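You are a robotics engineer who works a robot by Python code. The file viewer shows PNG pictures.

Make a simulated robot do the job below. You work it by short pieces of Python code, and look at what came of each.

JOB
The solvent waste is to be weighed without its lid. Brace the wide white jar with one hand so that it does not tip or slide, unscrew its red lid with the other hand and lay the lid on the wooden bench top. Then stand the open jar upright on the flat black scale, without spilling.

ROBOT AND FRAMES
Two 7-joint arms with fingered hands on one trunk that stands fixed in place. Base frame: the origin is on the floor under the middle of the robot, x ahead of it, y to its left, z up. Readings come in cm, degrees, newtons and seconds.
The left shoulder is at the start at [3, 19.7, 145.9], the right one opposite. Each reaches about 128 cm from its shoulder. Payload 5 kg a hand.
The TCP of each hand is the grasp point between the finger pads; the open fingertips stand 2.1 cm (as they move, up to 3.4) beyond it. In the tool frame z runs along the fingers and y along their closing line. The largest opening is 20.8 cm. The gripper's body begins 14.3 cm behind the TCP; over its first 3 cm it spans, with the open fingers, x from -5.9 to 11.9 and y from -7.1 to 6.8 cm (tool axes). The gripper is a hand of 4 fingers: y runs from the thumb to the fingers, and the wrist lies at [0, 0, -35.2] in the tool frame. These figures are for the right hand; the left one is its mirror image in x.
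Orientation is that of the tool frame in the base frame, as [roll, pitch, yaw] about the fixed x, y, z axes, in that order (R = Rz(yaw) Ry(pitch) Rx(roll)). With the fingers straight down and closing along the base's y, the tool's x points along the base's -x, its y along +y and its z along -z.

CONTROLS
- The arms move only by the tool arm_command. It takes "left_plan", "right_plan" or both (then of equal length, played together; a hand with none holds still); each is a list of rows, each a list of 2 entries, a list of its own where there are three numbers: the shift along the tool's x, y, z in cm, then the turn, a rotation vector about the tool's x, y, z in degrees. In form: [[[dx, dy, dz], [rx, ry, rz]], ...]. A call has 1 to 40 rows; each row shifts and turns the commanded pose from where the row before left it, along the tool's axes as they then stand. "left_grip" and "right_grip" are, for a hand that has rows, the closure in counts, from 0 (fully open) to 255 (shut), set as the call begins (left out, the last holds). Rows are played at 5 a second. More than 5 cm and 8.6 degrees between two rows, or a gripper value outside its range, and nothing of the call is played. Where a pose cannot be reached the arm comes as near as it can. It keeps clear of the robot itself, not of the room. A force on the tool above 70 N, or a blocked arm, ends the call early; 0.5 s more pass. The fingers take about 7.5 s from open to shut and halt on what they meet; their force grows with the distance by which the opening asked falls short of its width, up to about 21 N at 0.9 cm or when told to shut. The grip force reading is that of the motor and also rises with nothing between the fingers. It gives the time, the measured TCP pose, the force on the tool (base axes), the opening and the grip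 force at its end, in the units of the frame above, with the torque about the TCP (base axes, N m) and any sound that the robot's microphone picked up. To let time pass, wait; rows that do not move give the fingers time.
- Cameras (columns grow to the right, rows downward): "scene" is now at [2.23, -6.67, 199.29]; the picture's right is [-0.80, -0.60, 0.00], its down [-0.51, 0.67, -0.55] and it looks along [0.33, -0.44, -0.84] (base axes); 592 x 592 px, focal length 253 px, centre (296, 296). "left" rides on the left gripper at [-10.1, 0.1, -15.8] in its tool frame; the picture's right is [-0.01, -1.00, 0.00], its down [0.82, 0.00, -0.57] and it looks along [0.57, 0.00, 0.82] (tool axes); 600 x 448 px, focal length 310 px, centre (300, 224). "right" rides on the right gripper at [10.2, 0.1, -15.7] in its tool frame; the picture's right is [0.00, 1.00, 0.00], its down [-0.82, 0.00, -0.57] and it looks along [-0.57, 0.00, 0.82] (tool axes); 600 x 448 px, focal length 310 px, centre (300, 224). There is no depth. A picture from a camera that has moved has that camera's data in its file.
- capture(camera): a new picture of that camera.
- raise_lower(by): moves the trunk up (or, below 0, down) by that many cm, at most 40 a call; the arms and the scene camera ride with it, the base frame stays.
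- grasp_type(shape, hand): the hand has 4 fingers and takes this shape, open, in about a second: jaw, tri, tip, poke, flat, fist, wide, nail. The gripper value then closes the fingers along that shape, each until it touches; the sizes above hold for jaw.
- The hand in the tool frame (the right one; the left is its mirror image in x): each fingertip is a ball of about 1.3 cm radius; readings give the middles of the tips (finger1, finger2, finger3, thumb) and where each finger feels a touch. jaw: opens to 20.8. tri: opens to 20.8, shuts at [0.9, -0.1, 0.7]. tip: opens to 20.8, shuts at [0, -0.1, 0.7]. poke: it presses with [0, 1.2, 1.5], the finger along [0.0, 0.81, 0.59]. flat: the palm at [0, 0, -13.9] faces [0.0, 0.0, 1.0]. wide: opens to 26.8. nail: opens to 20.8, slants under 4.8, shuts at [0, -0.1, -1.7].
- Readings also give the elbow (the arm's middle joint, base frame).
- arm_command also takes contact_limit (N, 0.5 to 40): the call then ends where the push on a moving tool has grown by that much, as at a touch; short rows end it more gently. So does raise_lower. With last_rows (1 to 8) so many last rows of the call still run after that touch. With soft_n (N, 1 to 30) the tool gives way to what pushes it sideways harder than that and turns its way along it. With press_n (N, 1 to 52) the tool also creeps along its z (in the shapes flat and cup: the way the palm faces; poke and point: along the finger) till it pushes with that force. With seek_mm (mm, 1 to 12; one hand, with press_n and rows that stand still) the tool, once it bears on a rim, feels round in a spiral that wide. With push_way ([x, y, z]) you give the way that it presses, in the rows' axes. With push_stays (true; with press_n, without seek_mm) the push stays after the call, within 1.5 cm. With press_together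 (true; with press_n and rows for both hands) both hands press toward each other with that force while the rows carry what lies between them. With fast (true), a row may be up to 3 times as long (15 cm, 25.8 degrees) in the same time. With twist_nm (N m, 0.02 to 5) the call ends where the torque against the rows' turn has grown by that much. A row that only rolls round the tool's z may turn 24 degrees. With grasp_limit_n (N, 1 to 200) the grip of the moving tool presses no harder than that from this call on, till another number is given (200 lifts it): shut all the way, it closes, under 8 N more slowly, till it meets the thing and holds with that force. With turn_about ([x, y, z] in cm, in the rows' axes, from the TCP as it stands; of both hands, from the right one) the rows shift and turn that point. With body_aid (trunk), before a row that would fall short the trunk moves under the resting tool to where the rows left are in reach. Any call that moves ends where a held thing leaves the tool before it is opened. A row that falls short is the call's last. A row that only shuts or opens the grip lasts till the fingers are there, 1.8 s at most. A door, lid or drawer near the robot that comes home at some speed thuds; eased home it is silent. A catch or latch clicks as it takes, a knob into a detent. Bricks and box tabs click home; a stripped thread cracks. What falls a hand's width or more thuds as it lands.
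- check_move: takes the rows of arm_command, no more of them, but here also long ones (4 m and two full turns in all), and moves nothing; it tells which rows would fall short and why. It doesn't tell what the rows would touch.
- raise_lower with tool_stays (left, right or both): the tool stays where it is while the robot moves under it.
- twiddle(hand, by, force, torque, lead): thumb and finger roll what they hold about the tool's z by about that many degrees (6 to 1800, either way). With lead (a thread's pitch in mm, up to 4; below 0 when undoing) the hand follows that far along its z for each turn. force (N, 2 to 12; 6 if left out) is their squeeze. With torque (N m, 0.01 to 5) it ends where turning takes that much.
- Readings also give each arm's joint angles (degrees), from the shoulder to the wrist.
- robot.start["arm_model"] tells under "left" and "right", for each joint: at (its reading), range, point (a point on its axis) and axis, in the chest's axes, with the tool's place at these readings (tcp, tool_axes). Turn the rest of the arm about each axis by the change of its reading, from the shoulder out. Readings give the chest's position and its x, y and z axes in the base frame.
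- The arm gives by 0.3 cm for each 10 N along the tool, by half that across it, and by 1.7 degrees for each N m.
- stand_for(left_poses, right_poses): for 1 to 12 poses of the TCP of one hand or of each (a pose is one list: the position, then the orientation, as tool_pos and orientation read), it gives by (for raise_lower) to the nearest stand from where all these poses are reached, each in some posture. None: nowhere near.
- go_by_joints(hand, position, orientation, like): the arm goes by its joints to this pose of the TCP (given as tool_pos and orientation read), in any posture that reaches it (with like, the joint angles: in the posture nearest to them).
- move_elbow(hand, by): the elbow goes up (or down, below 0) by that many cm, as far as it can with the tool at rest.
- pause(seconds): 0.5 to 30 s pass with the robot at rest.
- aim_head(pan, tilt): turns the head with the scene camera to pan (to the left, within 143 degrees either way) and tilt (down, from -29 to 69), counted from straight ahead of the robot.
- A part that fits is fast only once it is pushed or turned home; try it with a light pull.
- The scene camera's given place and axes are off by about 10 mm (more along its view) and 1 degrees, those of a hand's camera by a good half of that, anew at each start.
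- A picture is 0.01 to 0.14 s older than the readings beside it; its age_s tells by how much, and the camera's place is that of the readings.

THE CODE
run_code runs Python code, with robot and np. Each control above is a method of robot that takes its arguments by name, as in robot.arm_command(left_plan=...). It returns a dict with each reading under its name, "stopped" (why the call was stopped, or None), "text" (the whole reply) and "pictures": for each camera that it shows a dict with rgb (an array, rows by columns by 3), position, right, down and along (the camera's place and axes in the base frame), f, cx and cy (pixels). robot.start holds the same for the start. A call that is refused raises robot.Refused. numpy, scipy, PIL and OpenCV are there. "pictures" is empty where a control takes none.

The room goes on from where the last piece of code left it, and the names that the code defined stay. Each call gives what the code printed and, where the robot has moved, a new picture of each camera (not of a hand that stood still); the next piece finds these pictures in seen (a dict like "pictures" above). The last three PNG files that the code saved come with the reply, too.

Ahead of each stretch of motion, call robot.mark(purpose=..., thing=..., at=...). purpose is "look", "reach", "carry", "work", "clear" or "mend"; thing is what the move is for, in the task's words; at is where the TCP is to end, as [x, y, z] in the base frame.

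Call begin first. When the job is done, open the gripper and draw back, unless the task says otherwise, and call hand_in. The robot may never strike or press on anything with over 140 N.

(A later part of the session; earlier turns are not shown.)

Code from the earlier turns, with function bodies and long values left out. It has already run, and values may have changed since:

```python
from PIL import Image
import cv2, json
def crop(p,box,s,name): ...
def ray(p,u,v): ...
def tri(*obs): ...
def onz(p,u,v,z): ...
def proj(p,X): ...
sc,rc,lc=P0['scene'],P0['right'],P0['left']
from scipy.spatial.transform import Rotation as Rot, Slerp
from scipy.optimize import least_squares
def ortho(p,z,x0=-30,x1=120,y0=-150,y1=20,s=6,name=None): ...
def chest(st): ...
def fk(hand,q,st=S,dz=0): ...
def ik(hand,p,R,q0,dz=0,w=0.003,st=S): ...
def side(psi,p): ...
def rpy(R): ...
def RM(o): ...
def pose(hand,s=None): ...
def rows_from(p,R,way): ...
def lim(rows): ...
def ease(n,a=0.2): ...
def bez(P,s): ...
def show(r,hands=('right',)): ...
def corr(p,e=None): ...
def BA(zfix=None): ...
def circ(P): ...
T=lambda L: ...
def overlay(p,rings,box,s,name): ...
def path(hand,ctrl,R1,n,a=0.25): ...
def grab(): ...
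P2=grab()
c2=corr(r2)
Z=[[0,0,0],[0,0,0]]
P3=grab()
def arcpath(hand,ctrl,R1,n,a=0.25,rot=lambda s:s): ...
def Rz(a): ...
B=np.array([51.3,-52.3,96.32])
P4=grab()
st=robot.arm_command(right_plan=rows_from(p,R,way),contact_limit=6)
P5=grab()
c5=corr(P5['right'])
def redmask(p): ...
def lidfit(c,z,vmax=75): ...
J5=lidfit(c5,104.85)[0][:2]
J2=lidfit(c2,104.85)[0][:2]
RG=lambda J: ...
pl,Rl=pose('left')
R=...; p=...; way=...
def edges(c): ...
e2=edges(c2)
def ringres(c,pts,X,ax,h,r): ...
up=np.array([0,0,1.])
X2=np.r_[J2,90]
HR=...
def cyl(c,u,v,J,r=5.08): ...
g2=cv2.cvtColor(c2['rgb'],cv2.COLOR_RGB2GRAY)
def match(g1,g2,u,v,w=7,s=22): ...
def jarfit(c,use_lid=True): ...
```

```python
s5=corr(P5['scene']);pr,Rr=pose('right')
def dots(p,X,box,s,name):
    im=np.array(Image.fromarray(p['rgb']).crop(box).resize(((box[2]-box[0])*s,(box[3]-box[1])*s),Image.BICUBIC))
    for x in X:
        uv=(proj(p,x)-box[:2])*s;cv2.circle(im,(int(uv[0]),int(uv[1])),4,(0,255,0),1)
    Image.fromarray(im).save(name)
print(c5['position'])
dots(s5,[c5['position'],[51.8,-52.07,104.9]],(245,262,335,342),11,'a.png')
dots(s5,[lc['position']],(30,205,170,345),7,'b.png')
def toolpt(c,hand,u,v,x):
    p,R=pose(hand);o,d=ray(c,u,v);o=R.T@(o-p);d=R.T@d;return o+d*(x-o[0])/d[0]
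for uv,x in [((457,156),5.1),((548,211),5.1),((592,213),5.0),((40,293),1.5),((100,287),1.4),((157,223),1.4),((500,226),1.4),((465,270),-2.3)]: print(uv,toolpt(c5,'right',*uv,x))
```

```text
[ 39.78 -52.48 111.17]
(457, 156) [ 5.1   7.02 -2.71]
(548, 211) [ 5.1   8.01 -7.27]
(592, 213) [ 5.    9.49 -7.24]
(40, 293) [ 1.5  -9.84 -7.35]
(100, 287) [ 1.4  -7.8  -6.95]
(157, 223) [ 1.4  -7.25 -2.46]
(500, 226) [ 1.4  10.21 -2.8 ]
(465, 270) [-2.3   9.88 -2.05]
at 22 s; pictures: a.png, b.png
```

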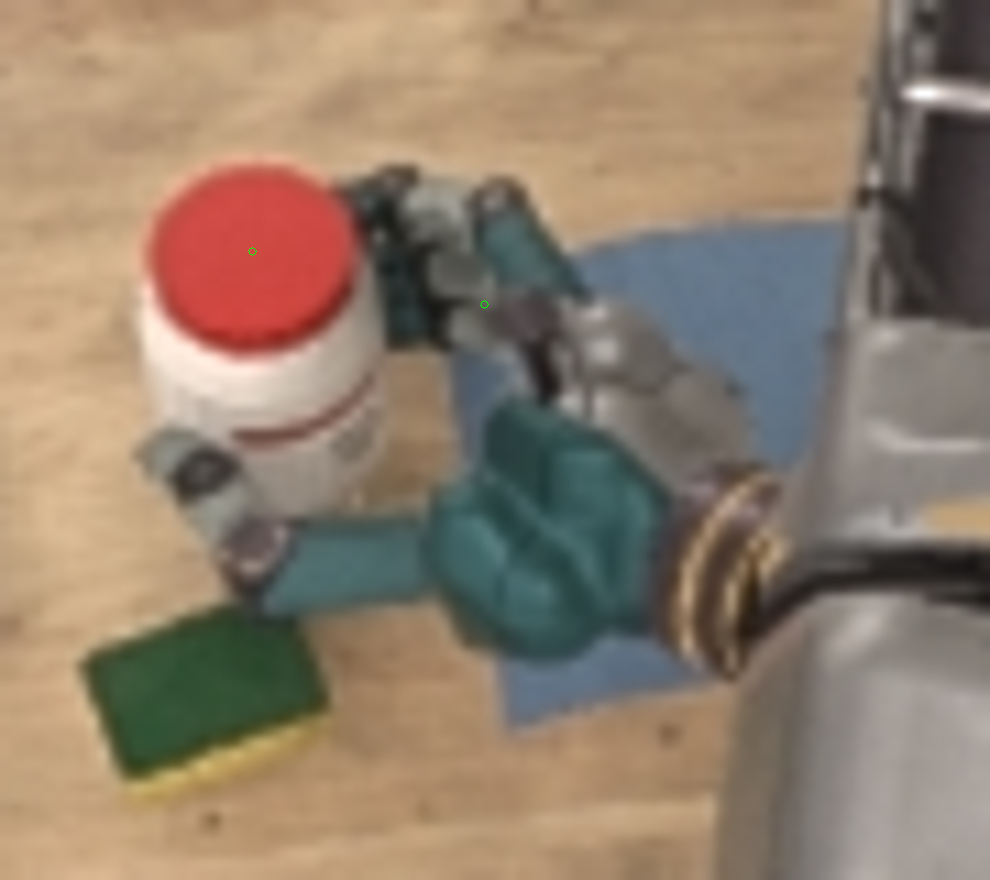

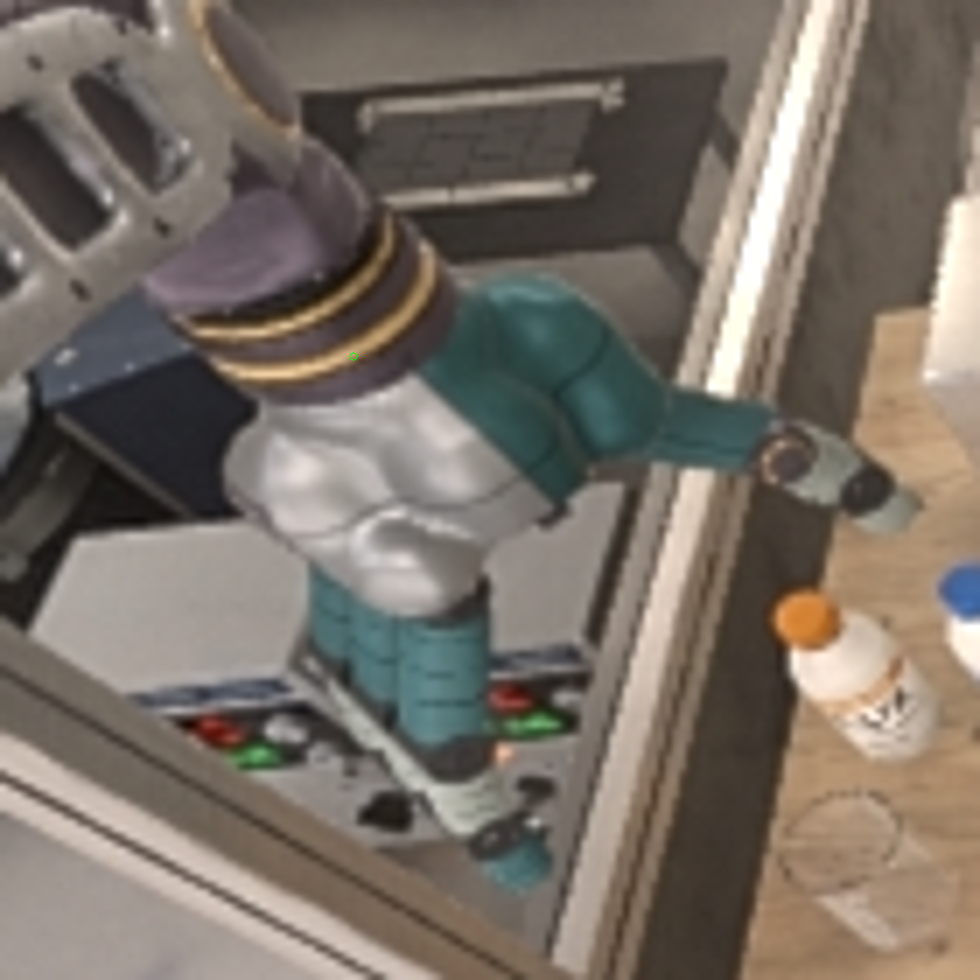

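```python
LID=np.array([51.8,-52.07,104.8])
pl,Rl=pose('left')
n=40;e1=ease(n,0.075)
way=[(bez([pl,[63,-27,123],[52.5,-51,122],[*LID[:2],119],[*LID[:2],112.5]],s),side(180-310*s,90)) for s in e1]
rows=rows_from(pl,Rl,way);print(lim(rows))
c=robot.check_move(left_plan=rows)['text'];print(c)
if c.startswith('every'):
    robot.mark(purpose='reach',thing='red lid',at=list(map(float,LID)))
    st=robot.arm_command(left_plan=rows,left_grip=112);show(st,('left','right'))
```

```text
(40, np.float64(2.5971377225967958), np.float64(8.378378378378397))
every row is in reach
left fingertips at the last pose, as now bent (base frame): [[45.1, -41.7, 112.0], [42.7, -44.5, 112.0], [40.4, -47.4, 112.0], [60.9, -59.8, 112.2]]
stopped None clock 31.4
left_tool_pos [51.69, -51.96, 112.82]
left_orientation [-179.8, 0.0, -129.8]
left_ft_force [-0.1, 0.3, -0.3]
left_moment [-0.02, 0.0, 0.02]
left_grip_width 11.65
left_grip_force 0.1
left_shape jaw
left_fingertips [[-3.63, 7.06, 0.94], [0.04, 7.16, 0.93], [3.73, 7.19, 0.83], [0.05, -7.37, 0.54]]
left_joint angles [-37.1, 85.5, 41.7, 54.0, -57.6, 75.5, -140.6]
left_elbow [39.55, -9.4, 157.07]
right_tool_pos [51.33, -52.42, 96.41]
right_orientation [180.0, -71.6, -0.2]
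right_ft_force [1.2, 0.1, 1.6]
right_moment [0.02, 0.09, -0.01]
right_grip_width 9.38
right_grip_force 21.6
right_shape jaw
right_fingertips [[3.76, 5.68, 0.81], [-0.02, 5.87, 0.77], [-3.73, 5.82, 0.81], [0.0, -6.39, 0.59]]
right_touch [[3.58, 4.7, 0.68], [-0.16, 4.87, 0.63], [-3.54, 4.76, 1.2], [0.1, -5.22, 0.7]]
right_joint angles [59.4, 61.8, -12.5, 122.6, 120.5, 84.5, -108.8]
right_elbow [24.5, -62.24, 150.49]
{"left joints allow a turn about the tool's z of": [30.0, -340.0], 'trunk travel left (down, up)': [-31.1, 17.9], 'chest position': [0.5, -0.45, 145.69], 'head pan, tilt': [-52.9, 56.7]}
at 31 s; pictures: scene, left
```

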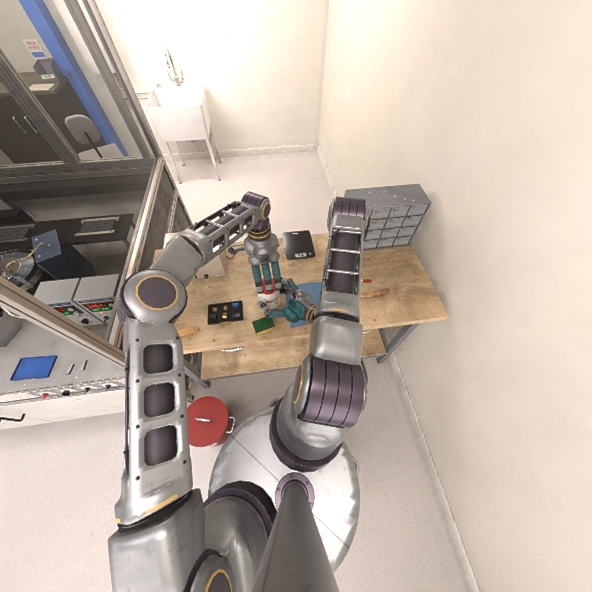

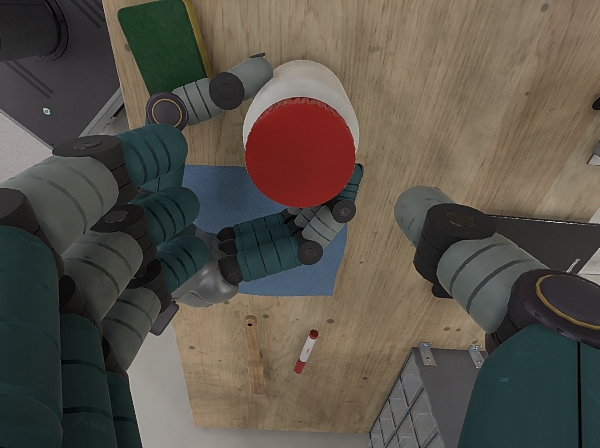

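```python
P6=grab();l6=corr(P6['left'])
def cap(c):
    p=robot.capture(camera=c)['pictures'][c];p['cam']=c;return corr(p)
r6=cap('right')
m=redmask(l6);ct=max(cv2.findContours(m,cv2.RETR_EXTERNAL,cv2.CHAIN_APPROX_NONE)[0],key=len)[:,0,:]+0.5
ct=ct[ct[:,1]>150]
for z in (104.4,104.85,105.3): print(z,circ([onz(l6,u,v,z) for u,v in ct]),circ([onz(P6['left'],u,v,z) for u,v in ct]))
p,R=pose('left');tips=[p+R@t for t in st['left_fingertips']];pr,Rr=pose('right');rt=[pr+Rr@t for t in st['right_fingertips']]
dots(l6,tips+rt+[r6['position']],(0,0,600,448),2,'a.png');dots(r6,tips+rt,(0,0,600,448),2,'b.png')
```

```text
104.4 (array([ 51.75, -52.24,   4.45]), np.float64(0.11957511445239533)) (array([ 51.56, -52.24,   4.57]), np.float64(0.1223098554609825))
104.85 (array([ 51.87, -52.09,   4.37]), np.float64(0.11730546590750723)) (array([ 51.68, -52.09,   4.49]), np.float64(0.12004578981030978))
105.3 (array([ 51.99, -51.94,   4.29]), np.float64(0.11503581737344604)) (array([ 51.8 , -51.94,   4.41]), np.float64(0.11778172416067356))
at 31 s; pictures: a.png, b.png
```

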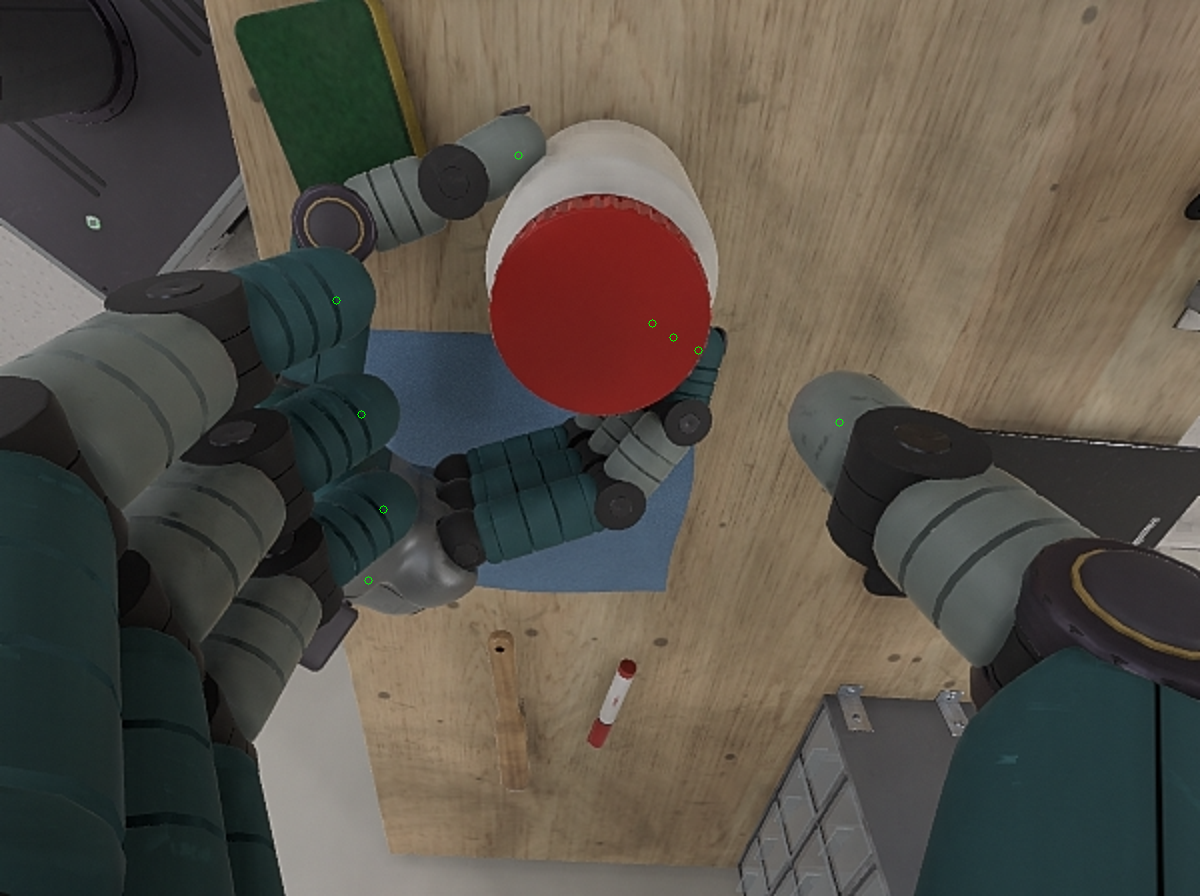

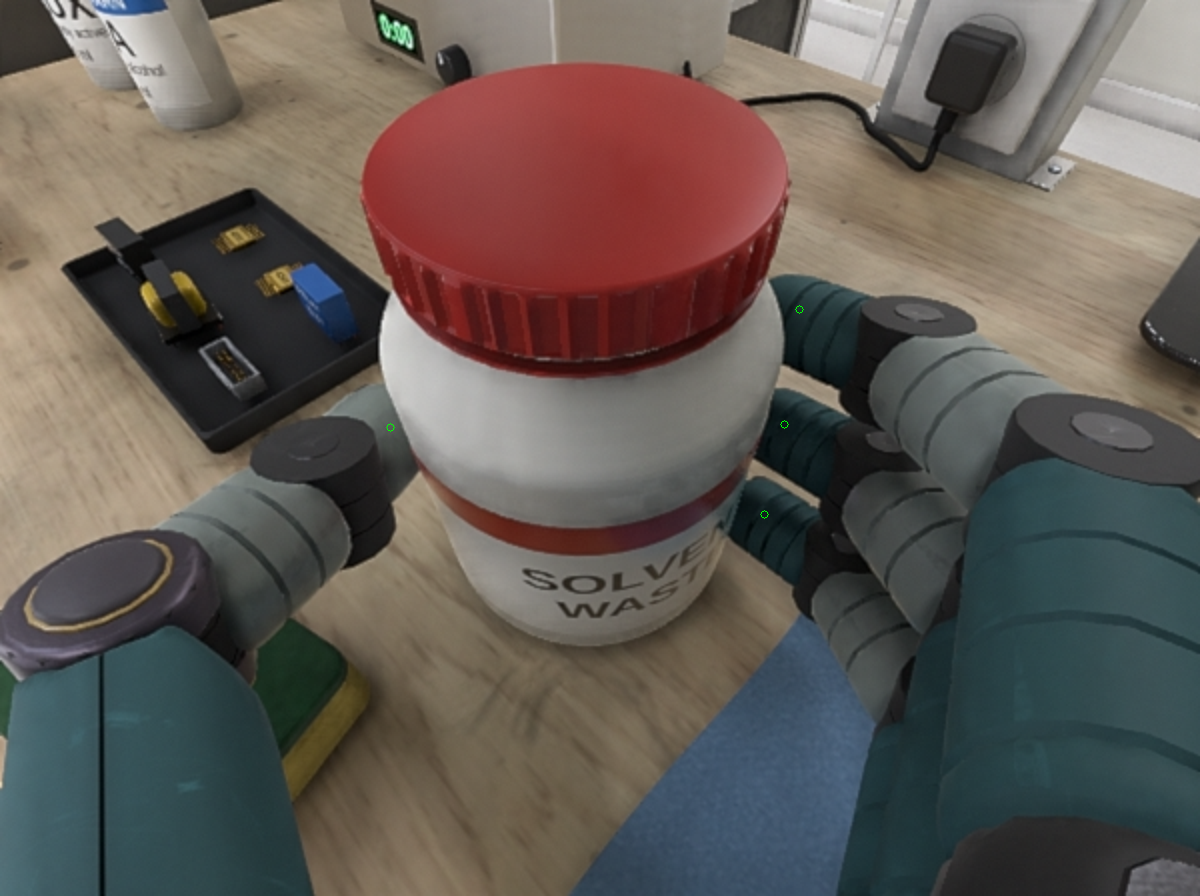

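```python
print(onz(l6,177.5,306,112),onz(l6,177.5,306,113))
p,R=pose('left')
tgt=np.array([51.74,-51.98,104.85])
rows=path('left',[tgt],side(-130,90),8,0.35)
robot.mark(purpose='reach',thing='red lid',at=list(map(float,tgt)))
st=robot.arm_command(left_plan=rows);show(st,('left','right'))
r7=cap('right');p,R=pose('left');tips=[p+R@t for t in st['left_fingertips']];print(np.array(tips))
dots(r7,tips,(0,0,600,448),2,'b.png')
```

```text
[ 38.88 -52.82 112.  ] [ 40.08 -52.3  113.  ]
stopped None clock 33.4
left_tool_pos [51.62, -52.05, 104.84]
left_orientation [179.8, -0.1, -130.3]
left_ft_force [-0.9, 0.4, -1.1]
left_moment [0.02, -0.04, 0.0]
left_grip_width 11.65
left_grip_force 0.0
left_shape jaw
left_fingertips [[-3.63, 7.06, 0.94], [0.04, 7.16, 0.93], [3.73, 7.19, 0.83], [0.05, -7.37, 0.54]]
left_joint angles [-36.4, 91.2, 40.5, 52.4, -60.0, 71.6, -141.0]
left_elbow [39.66, -10.44, 152.26]
right_tool_pos [51.34, -52.43, 96.41]
right_orientation [180.0, -71.6, -0.2]
right_ft_force [0.5, -0.3, 2.0]
right_moment [0.02, 0.09, -0.02]
right_grip_width 9.38
right_grip_force 20.5
right_shape jaw
right_fingertips [[3.76, 5.68, 0.81], [-0.02, 5.87, 0.77], [-3.73, 5.82, 0.81], [0.0, -6.39, 0.59]]
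right_touch [[3.57, 4.68, 0.75], [-0.12, 4.84, 0.71], [-3.57, 4.71, 1.26], [0.15, -5.27, 0.67]]
right_joint angles [59.4, 61.8, -12.5, 122.6, 120.5, 84.5, -108.8]
right_elbow [24.5, -62.24, 150.49]
{"left joints allow a turn about the tool's z of": [30.0, -340.0], 'trunk travel left (down, up)': [-31.1, 17.9], 'chest position': [0.51, -0.46, 145.72], 'head pan, tilt': [-52.9, 56.7]}
[[ 48.58 -44.71 103.92]
 [ 46.13 -47.45 103.94]
 [ 43.72 -50.24 104.04]
 [ 57.21 -56.85 104.27]]
at 33 s; pictures: scene, left, b.png
```

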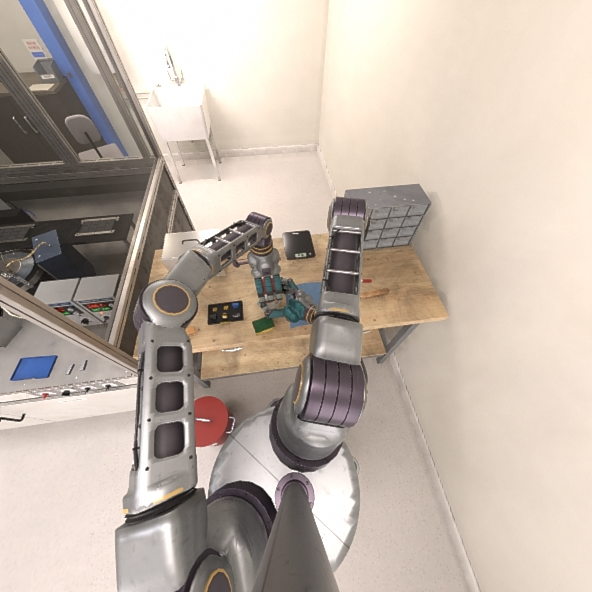

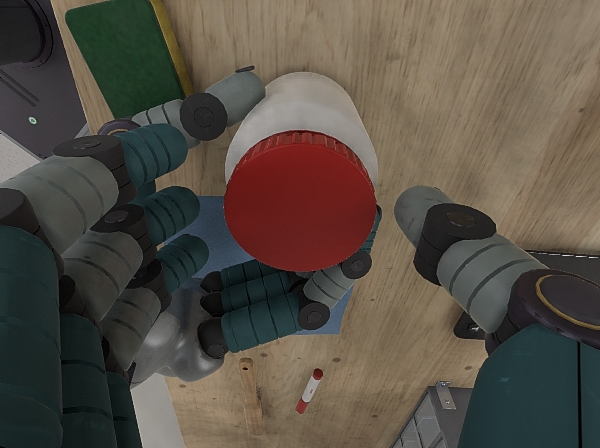

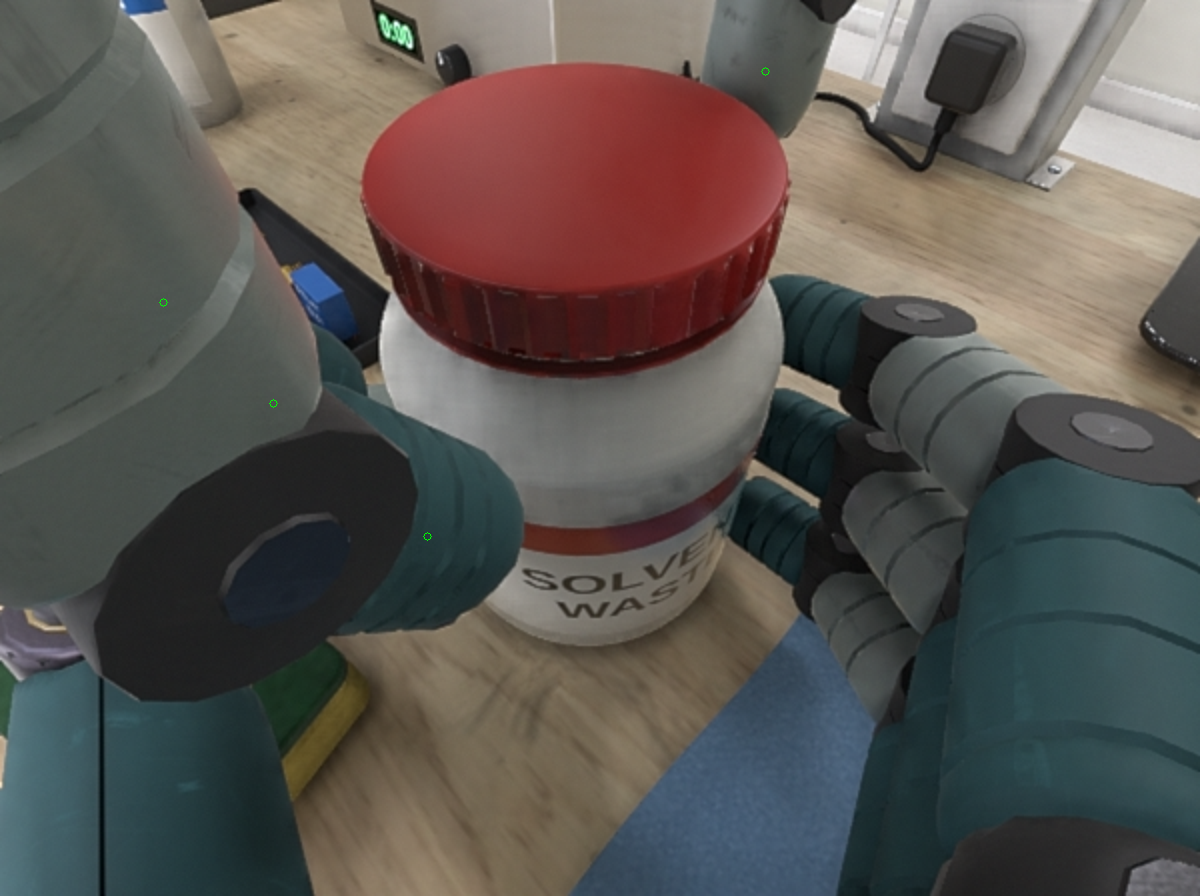

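```python
P7=grab();l7=corr(P7['left'])
m=redmask(l7);ct=max(cv2.findContours(m,cv2.RETR_EXTERNAL,cv2.CHAIN_APPROX_NONE)[0],key=len)[:,0,:]+0.5
ct=ct[ct[:,1]>205]
for z in (104.85,105.3): print(z,circ([onz(l7,u,v,z) for u,v in ct]))
robot.mark(purpose='reach',thing='red lid',at=list(map(float,tgt)))
st=robot.arm_command(left_plan=[Z,Z,Z],left_grip=255);show(st,('left','right'))
r8=cap('right');Image.fromarray(r8['rgb']).save('b.png')
```

```text
104.85 (array([ 51.9 , -52.19,   4.37]), np.float64(0.098000690473663))
105.3 (array([ 52.09, -51.97,   4.24]), np.float64(0.09509687320545002))
stopped None clock 36.7
left_tool_pos [51.63, -52.05, 104.81]
left_orientation [179.7, 0.1, -130.4]
left_ft_force [-0.6, 1.3, 0.1]
left_mean force [-0.09, -0.04, 0.06]
left_moment [0.05, 0.06, -0.06]
left_grip_width 6.97
left_grip_force 21.4
left_shape jaw
left_fingertips [[-3.69, 3.66, 0.9], [0.02, 5.19, 0.8], [3.62, 3.51, 0.91], [-0.03, -5.71, 0.51]]
left_touch [[-2.96, 2.94, 0.91], [-0.19, 4.12, 0.86], [3.05, 2.62, 0.75], [-0.17, -4.5, 0.57]]
left_joint angles [-36.4, 91.2, 40.5, 52.3, -60.0, 71.7, -141.2]
left_elbow [39.85, -10.21, 152.09]
right_tool_pos [51.35, -52.45, 96.41]
right_orientation [180.0, -71.6, -0.1]
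right_ft_force [0.3, -1.0, 2.1]
right_mean force [0.22, -0.14, 1.94]
right_moment [0.04, 0.14, 0.04]
right_grip_width 9.39
right_grip_force 20.8
right_shape jaw
right_fingertips [[3.76, 5.68, 0.81], [-0.02, 5.87, 0.77], [-3.76, 5.7, 0.78], [0.02, -6.36, 0.58]]
right_touch [[3.54, 4.72, 0.73], [-0.07, 4.74, 0.56], [-3.6, 4.79, 1.22], [0.09, -5.2, 0.64]]
right_joint angles [59.3, 61.7, -12.6, 122.6, 120.4, 84.4, -108.7]
right_elbow [24.5, -62.24, 150.49]
{"left joints allow a turn about the tool's z of": [30.0, -340.0], 'trunk travel left (down, up)': [-31.1, 17.9], 'chest position': [0.51, -0.48, 145.72], 'head pan, tilt': [-52.9, 56.7]}
at 37 s; pictures: scene, left, b.png
```

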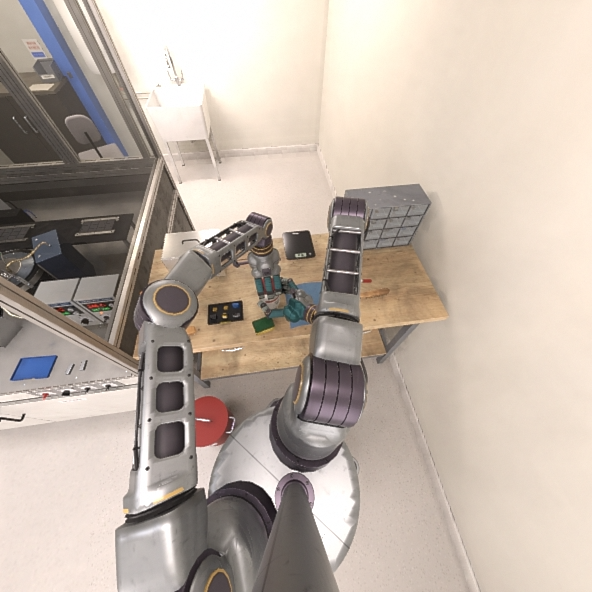

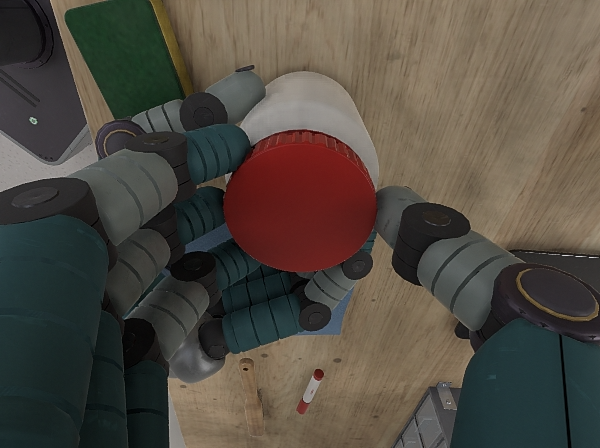

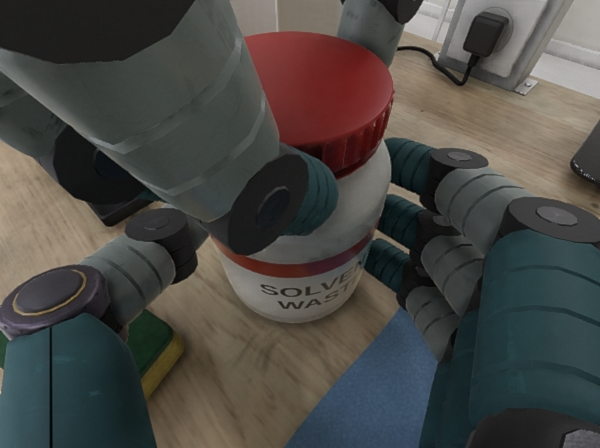

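```python
P8=grab()
def brief(r):
    print('stopped',r['stopped'],r['clock'])
    for h in('left','right'):
        print(h,*[(k,r.get(h+'_'+k)) for k in('tool_pos','orientation','ft_force','mean force','moment','grip_width','fingertips','joint angles')],sep='\n  ')
    print({k:r[k] for k in r if not k.startswith(('left_','right_')) and k not in('text','pictures','stopped','clock','chest axes','chest position','head pan, tilt')})
turn=[1.5,3,4,5,6,7,8,8,8,8,8,8,8,8,6,3.5]
rows=[[[0,0,-0.35*a/360],[0,0,-a]] for a in turn]
robot.mark(purpose='work',thing='red lid',at=[51.7,-52.1,105.0])
st=robot.arm_command(left_plan=rows,turn_about=[-0.04,-0.27,0.7],twist_nm=2.2,contact_limit=20);brief(st)
r9=cap('right');Image.fromarray(r9['rgb']).save('b.png')
```

```text
stopped None 40.7
left
  ('tool_pos', [51.84, -52.47, 105.0])
  ('orientation', [179.9, -0.1, -30.0])
  ('ft_force', [0.8, -1.2, -2.1])
  ('mean force', None)
  ('moment', [-0.3, -0.07, -0.06])
  ('grip_width', 6.97)
  ('fingertips', [[-3.69, 3.66, 0.9], [0.02, 5.19, 0.8], [3.69, 3.38, 0.76], [0.01, -5.82, 0.62]])
  ('joint angles', [-40.8, 88.2, 29.1, 52.1, -47.5, 66.7, -44.4])
right
  ('tool_pos', [51.28, -52.43, 96.52])
  ('orientation', [-179.1, -71.8, -0.8])
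  ('ft_force', [0.1, 0.2, 3.5])
  ('mean force', None)
  ('moment', [0.21, 0.04, 0.12])
  ('grip_width', 9.38)
  ('fingertips', [[3.76, 5.68, 0.81], [-0.02, 5.87, 0.77], [-3.76, 5.7, 0.78], [0.02, -6.36, 0.58]])
  ('joint angles', [59.4, 61.7, -12.6, 122.5, 120.1, 84.5, -108.5])
{"left joints allow a turn about the tool's z of": [130.0, -240.0], 'trunk travel left (down, up)': [-31.1, 17.9]}
at 41 s; pictures: scene, left, b.png
```

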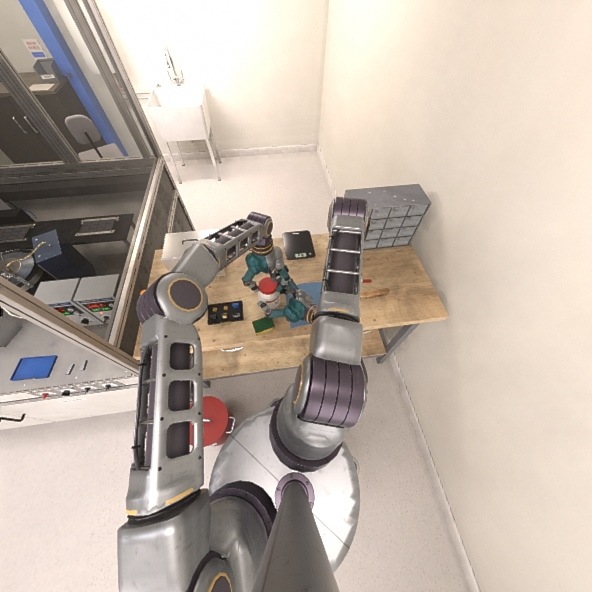

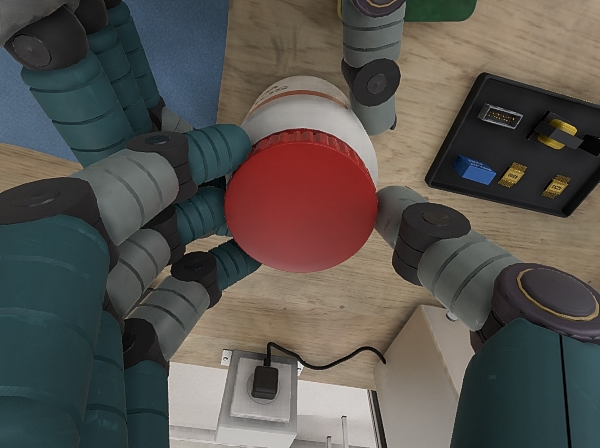

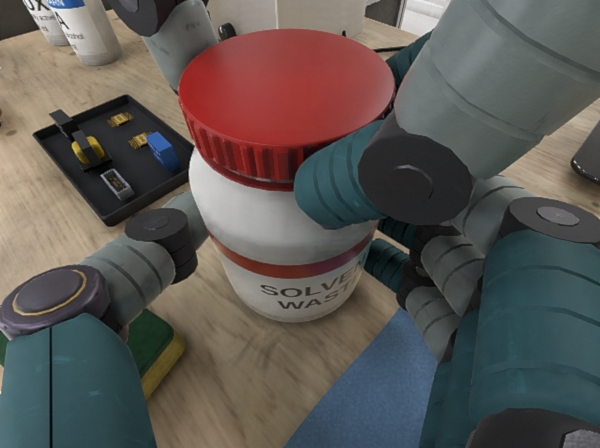

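```python
P9=grab();l9=corr(P9['left'])
pr,Rr=pose('right')
X,e=tri((l6,166.5,112),(r6,49,292));print(X,e,Rr.T@(X-pr))
print([np.linalg.norm(onz(l6,u,v,X[2]-0.3)[:2]-X[:2]) for u,v in[(146,111),(188,111),(167,92)]])
x=(Rr.T@(X-pr))[0]
print(toolpt(l9,'left',546,291,-x))
print(r9['position'],np.linalg.norm(r9['position'][:2]-[51.9,-52.2]))
```

```text
[ 44.73 -42.79 100.31] [0.22, 0.22] [ 1.51 -9.66 -7.38]
[np.float64(2.1340608589760133), np.float64(1.5514487141699471), np.float64(1.593111755249993)]
[-1.51 -9.13 -7.21]
[ 39.62 -52.76 111.22] 12.288267908511461
at 41 s; pictures: none, as the robot has not moved
```

```python
turn=np.diff(np.r_[0,ease(22,0.15)])*228
rows=[[[0,0,float(-0.33*a/360)],[0,0,-float(a)]] for a in turn];print(lim(rows))
c=robot.check_move(left_plan=rows)['text'];print(c)
if c.startswith('every'):
    robot.mark(purpose='work',thing='red lid',at=[51.9,-52.0,105.2])
    st=robot.arm_command(left_plan=rows,turn_about=[-0.04,-0.3,0.7],twist_nm=1.2,contact_limit=14);brief(st)
    r10=cap('right');Image.fromarray(r10['rgb']).save('b.png')
```

```text
(22, np.float64(0.0111601941747573), np.float64(12.174757281553418))
every row is in reach
left fingertips at the last pose, as now bent (base frame): [[54.2, -47.8, 104.3], [50.3, -47.6, 104.4], [47.3, -50.4, 104.4], [53.6, -58.0, 104.6]]
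stopped None 45.4
left
  ('tool_pos', [51.74, -51.86, 105.17])
  ('orientation', [179.8, -0.3, -162.3])
  ('ft_force', [-2.0, -0.7, -0.1])
  ('mean force', None)
  ('moment', [-0.01, 0.04, 0.01])
  ('grip_width', 6.98)
  ('fingertips', [[-3.69, 3.63, 0.93], [0.02, 5.19, 0.8], [3.69, 3.38, 0.76], [0.01, -5.82, 0.62]])
  ('joint angles', [-56.8, 84.6, -8.1, 52.8, -3.5, 59.3, 164.9])
right
  ('tool_pos', [51.41, -52.42, 96.46])
  ('orientation', [-179.7, -71.7, -0.5])
  ('ft_force', [2.4, 0.5, 0.6])
  ('mean force', None)
  ('moment', [0.02, 0.25, 0.03])
  ('grip_width', 9.39)
  ('fingertips', [[3.76, 5.68, 0.81], [-0.02, 5.87, 0.77], [-3.76, 5.7, 0.78], [0.01, -6.5, 0.59]])
  ('joint angles', [59.3, 61.7, -12.5, 122.6, 120.4, 84.4, -108.7])
{"left joints allow a turn about the tool's z of": [360.0, -20.0], 'trunk travel left (down, up)': [-31.1, 17.9]}
at 45 s; pictures: scene, left, b.png
```

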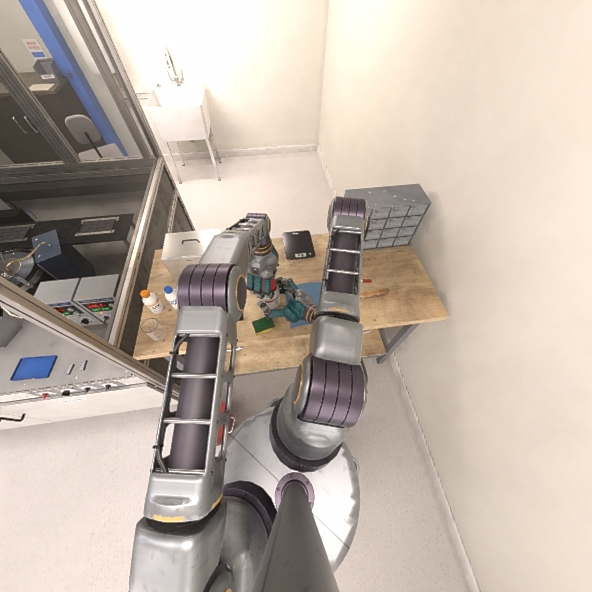

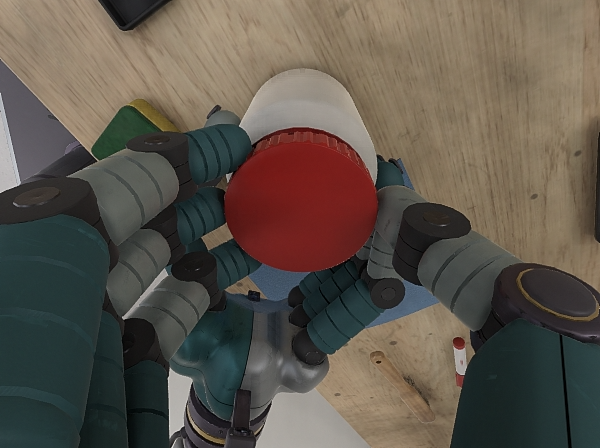

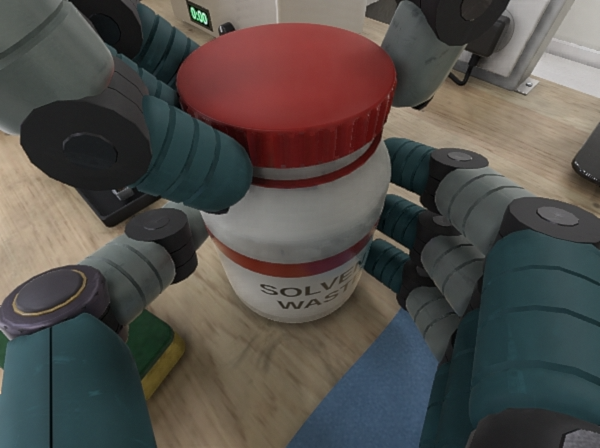

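```python
P10=grab()
rows=[[[0,0,-d],[0,0,0]] for d in (0.06,0.08,0.08,0.1,0.1,0.15,0.25,0.4,0.5,0.5,0.5,0.3)]
robot.mark(purpose='work',thing='red lid',at=[51.74,-51.86,108.2])
st=robot.arm_command(left_plan=rows,contact_limit=4);brief(st)
r11=cap('right');Image.fromarray(r11['rgb']).save('b.png')
```

```text
stopped None 48.3
left
  ('tool_pos', [51.92, -51.95, 108.19])
  ('orientation', [179.8, -0.4, -162.5])
  ('ft_force', [-0.6, -0.4, 0.4])
  ('mean force', None)
  ('moment', [0.0, 0.01, 0.01])
  ('grip_width', 6.98)
  ('fingertips', [[-3.69, 3.63, 0.93], [0.02, 5.19, 0.8], [3.69, 3.38, 0.76], [0.01, -5.82, 0.62]])
  ('joint angles', [-56.9, 82.5, -7.3, 53.0, -4.3, 61.2, 165.1])
right
  ('tool_pos', [51.38, -52.46, 96.49])
  ('orientation', [-179.6, -71.9, -0.5])
  ('ft_force', [-0.5, -0.2, 1.4])
  ('mean force', None)
  ('moment', [0.03, 0.13, 0.0])
  ('grip_width', 9.39)
  ('fingertips', [[3.69, 5.54, 0.86], [-0.02, 5.87, 0.77], [-3.76, 5.7, 0.78], [0.01, -6.5, 0.59]])
  ('joint angles', [59.4, 61.8, -12.5, 122.5, 120.2, 84.6, -108.7])
{"left joints allow a turn about the tool's z of": [360.0, -20.0], 'trunk travel left (down, up)': [-31.1, 17.9]}
at 48 s; pictures: scene, left, b.png
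```

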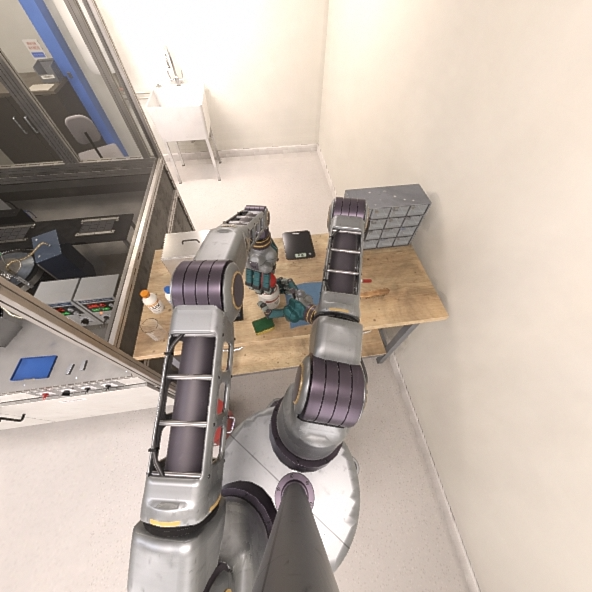

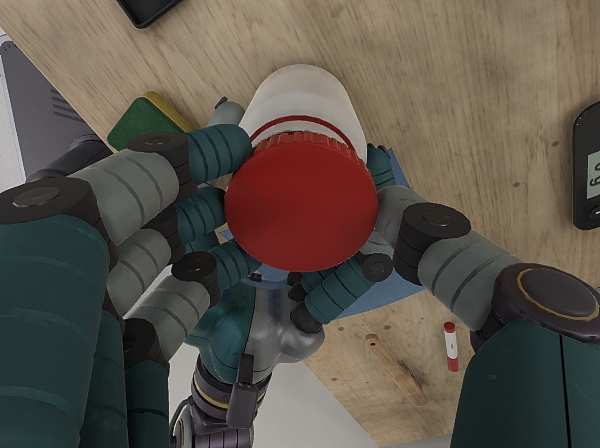

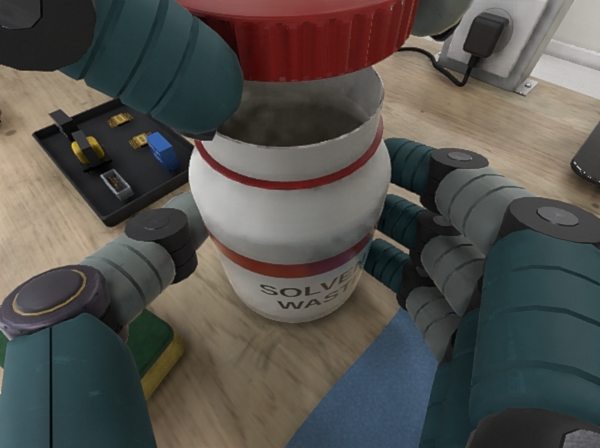

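```python
P11=grab()
ortho(corr(lc),90,30,95,-60,5,14,'a.png');ortho(corr(P5['scene']),90,30,95,-60,5,14,'b.png');ortho(corr(P5['scene']),91.7,40,90,-115,-65,16,'c.png')
```

```text
at 48 s; pictures: a.png, b.png, c.png
```

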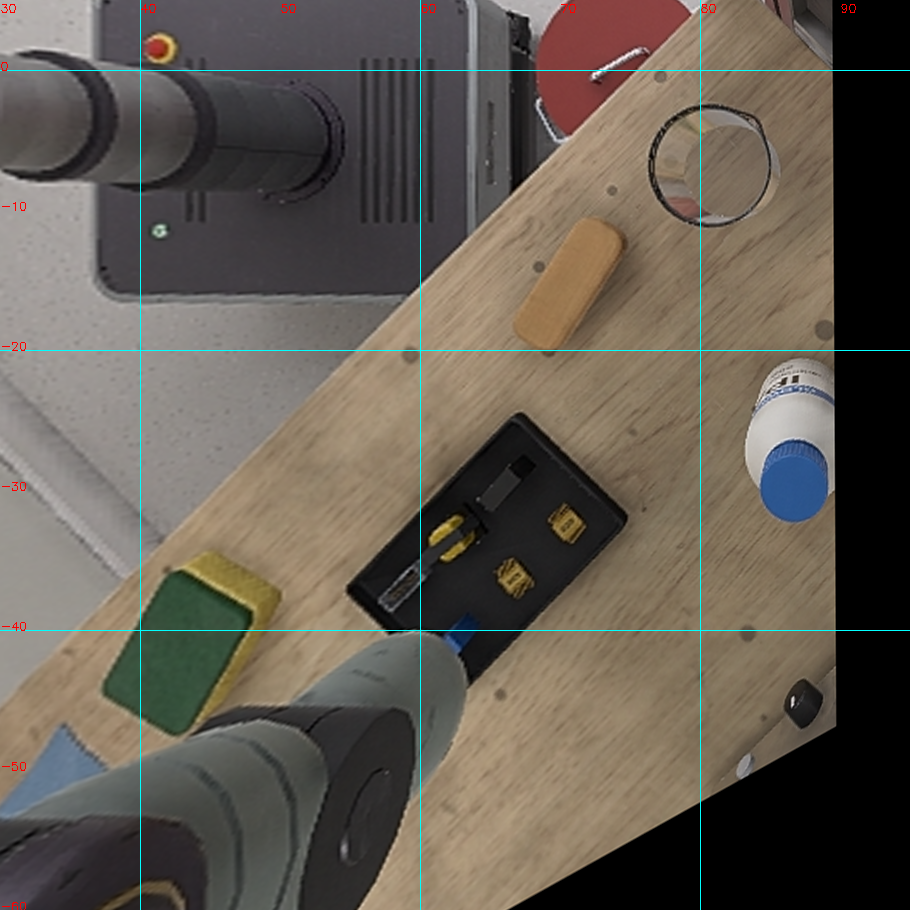

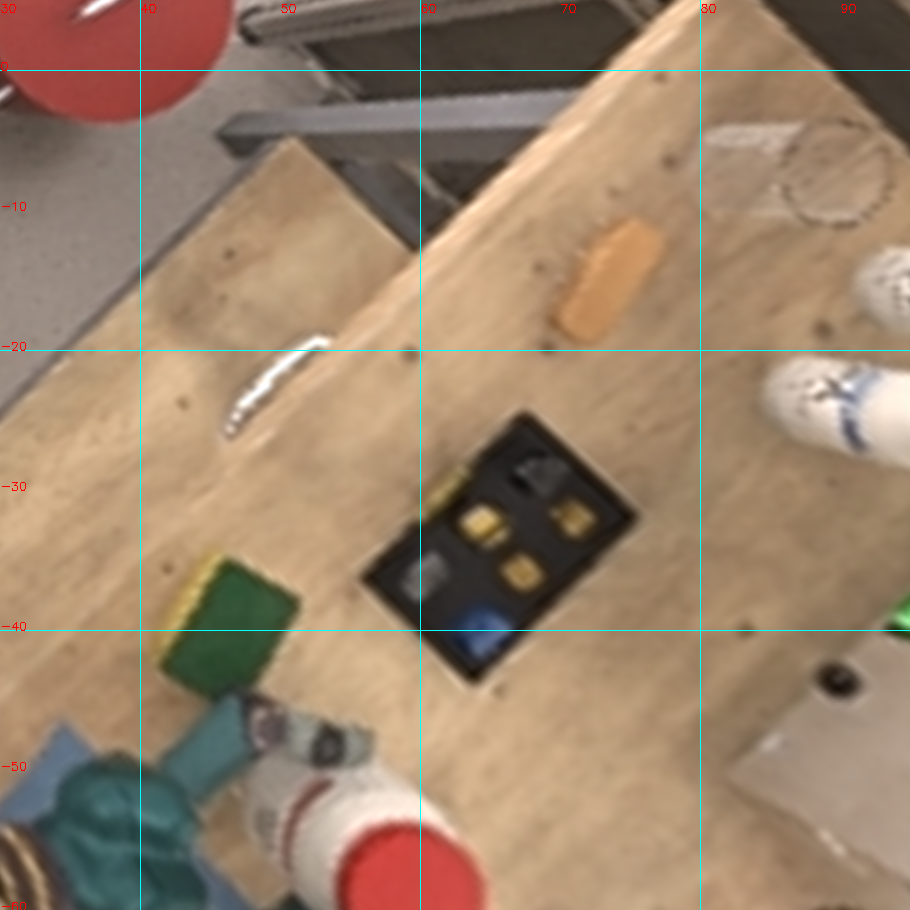

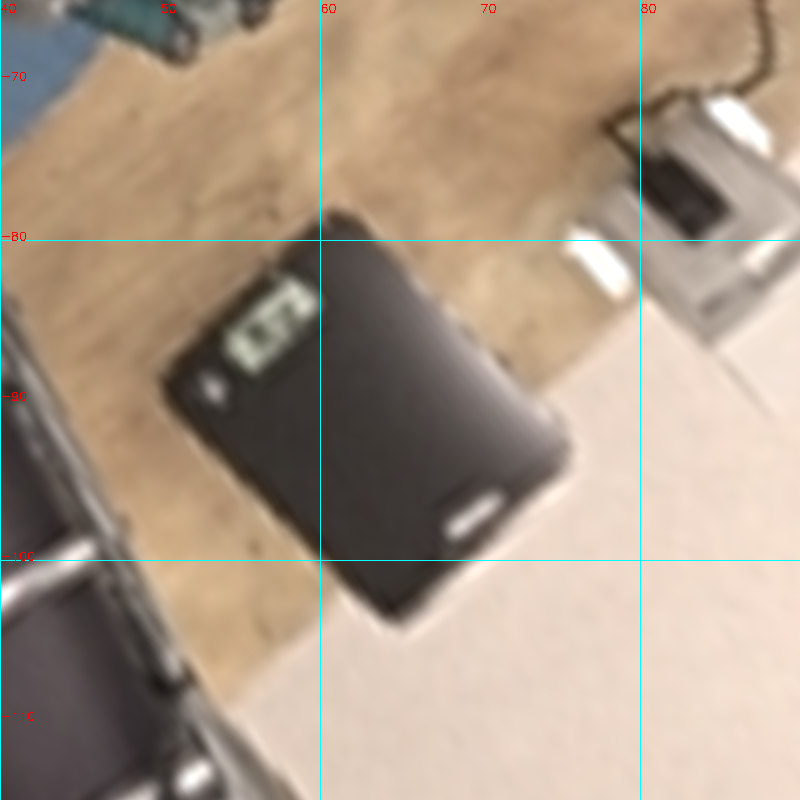

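```python
LP=np.array([56.5,-27.0,92.2])
rows,way=arcpath('left',[[52,-51.5,112],[54.5,-36,111],[56.5,-27,110],[56.5,-27,104],LP+[0,0,2.8]],side(135,90),18,0.3,rot=lambda s:min(1,s*1.15))
print(lim(rows));print(np.array([w[0] for w in way]))
c=robot.check_move(left_plan=rows)['text'];print(c)
if c.startswith('every'):
    robot.mark(purpose='carry',thing='red lid',at=list(map(float,LP)))
    st=robot.arm_command(left_plan=rows);brief(st)
    r12=cap('right');Image.fromarray(r12['rgb']).save('b.png')
```

```text
(18, np.float64(2.8797884766968695), np.float64(5.691049783186279))
[[ 51.93 -51.89 108.45]
 [ 52.01 -51.42 109.08]
 [ 52.2  -50.27 109.72]
 [ 52.5  -48.49 110.19]
 [ 52.9  -46.15 110.47]
 [ 53.4  -43.31 110.53]
 [ 53.91 -40.48 110.37]
 [ 54.42 -37.67 109.98]
 [ 54.93 -34.92 109.32]
 [ 55.44 -32.29 108.27]
 [ 55.89 -29.96 106.66]
 [ 56.24 -28.27 104.37]
 [ 56.42 -27.38 101.65]
 [ 56.48 -27.09  99.27]
 [ 56.5  -27.01  97.4 ]
 [ 56.5  -27.    96.07]
 [ 56.5  -27.    95.27]
 [ 56.5  -27.    95.  ]]
every row is in reach
left fingertips at the last pose, as now bent (base frame): [[61.6, -27.0, 94.2], [60.0, -23.4, 94.2], [56.2, -22.0, 94.2], [52.3, -31.1, 94.4]]
stopped None 52.2
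left
  ('tool_pos', [56.4, -26.97, 94.98])
  ('orientation', [179.9, -0.2, 135.5])
  ('ft_force', [-0.2, 0.3, 0.2])
  ('mean force', None)
  ('moment', [0.02, -0.07, 0.01])
  ('grip_width', 6.98)
  ('fingertips', [[-3.69, 3.63, 0.93], [0.02, 5.19, 0.8], [3.69, 3.38, 0.76], [0.01, -5.82, 0.62]])
  ('joint angles', [-36.4, 72.7, -0.8, 88.3, -28.2, 34.2, 107.1])
right
  ('tool_pos', [51.38, -52.46, 96.49])
  ('orientation', [-179.6, -71.9, -0.6])
  ('ft_force', [0.1, 0.5, 1.0])
  ('mean force', None)
  ('moment', [0.04, 0.11, 0.02])
  ('grip_width', 9.39)
  ('fingertips', [[3.69, 5.54, 0.86], [-0.02, 5.87, 0.77], [-3.76, 5.7, 0.78], [0.01, -6.5, 0.59]])
  ('joint angles', [59.5, 61.8, -12.6, 122.4, 120.1, 84.6, -108.5])
{"left joints allow a turn about the tool's z of": [300.0, -130.0], 'trunk travel left (down, up)': [-31.1, 17.9]}
at 52 s; pictures: scene, left, b.png
```

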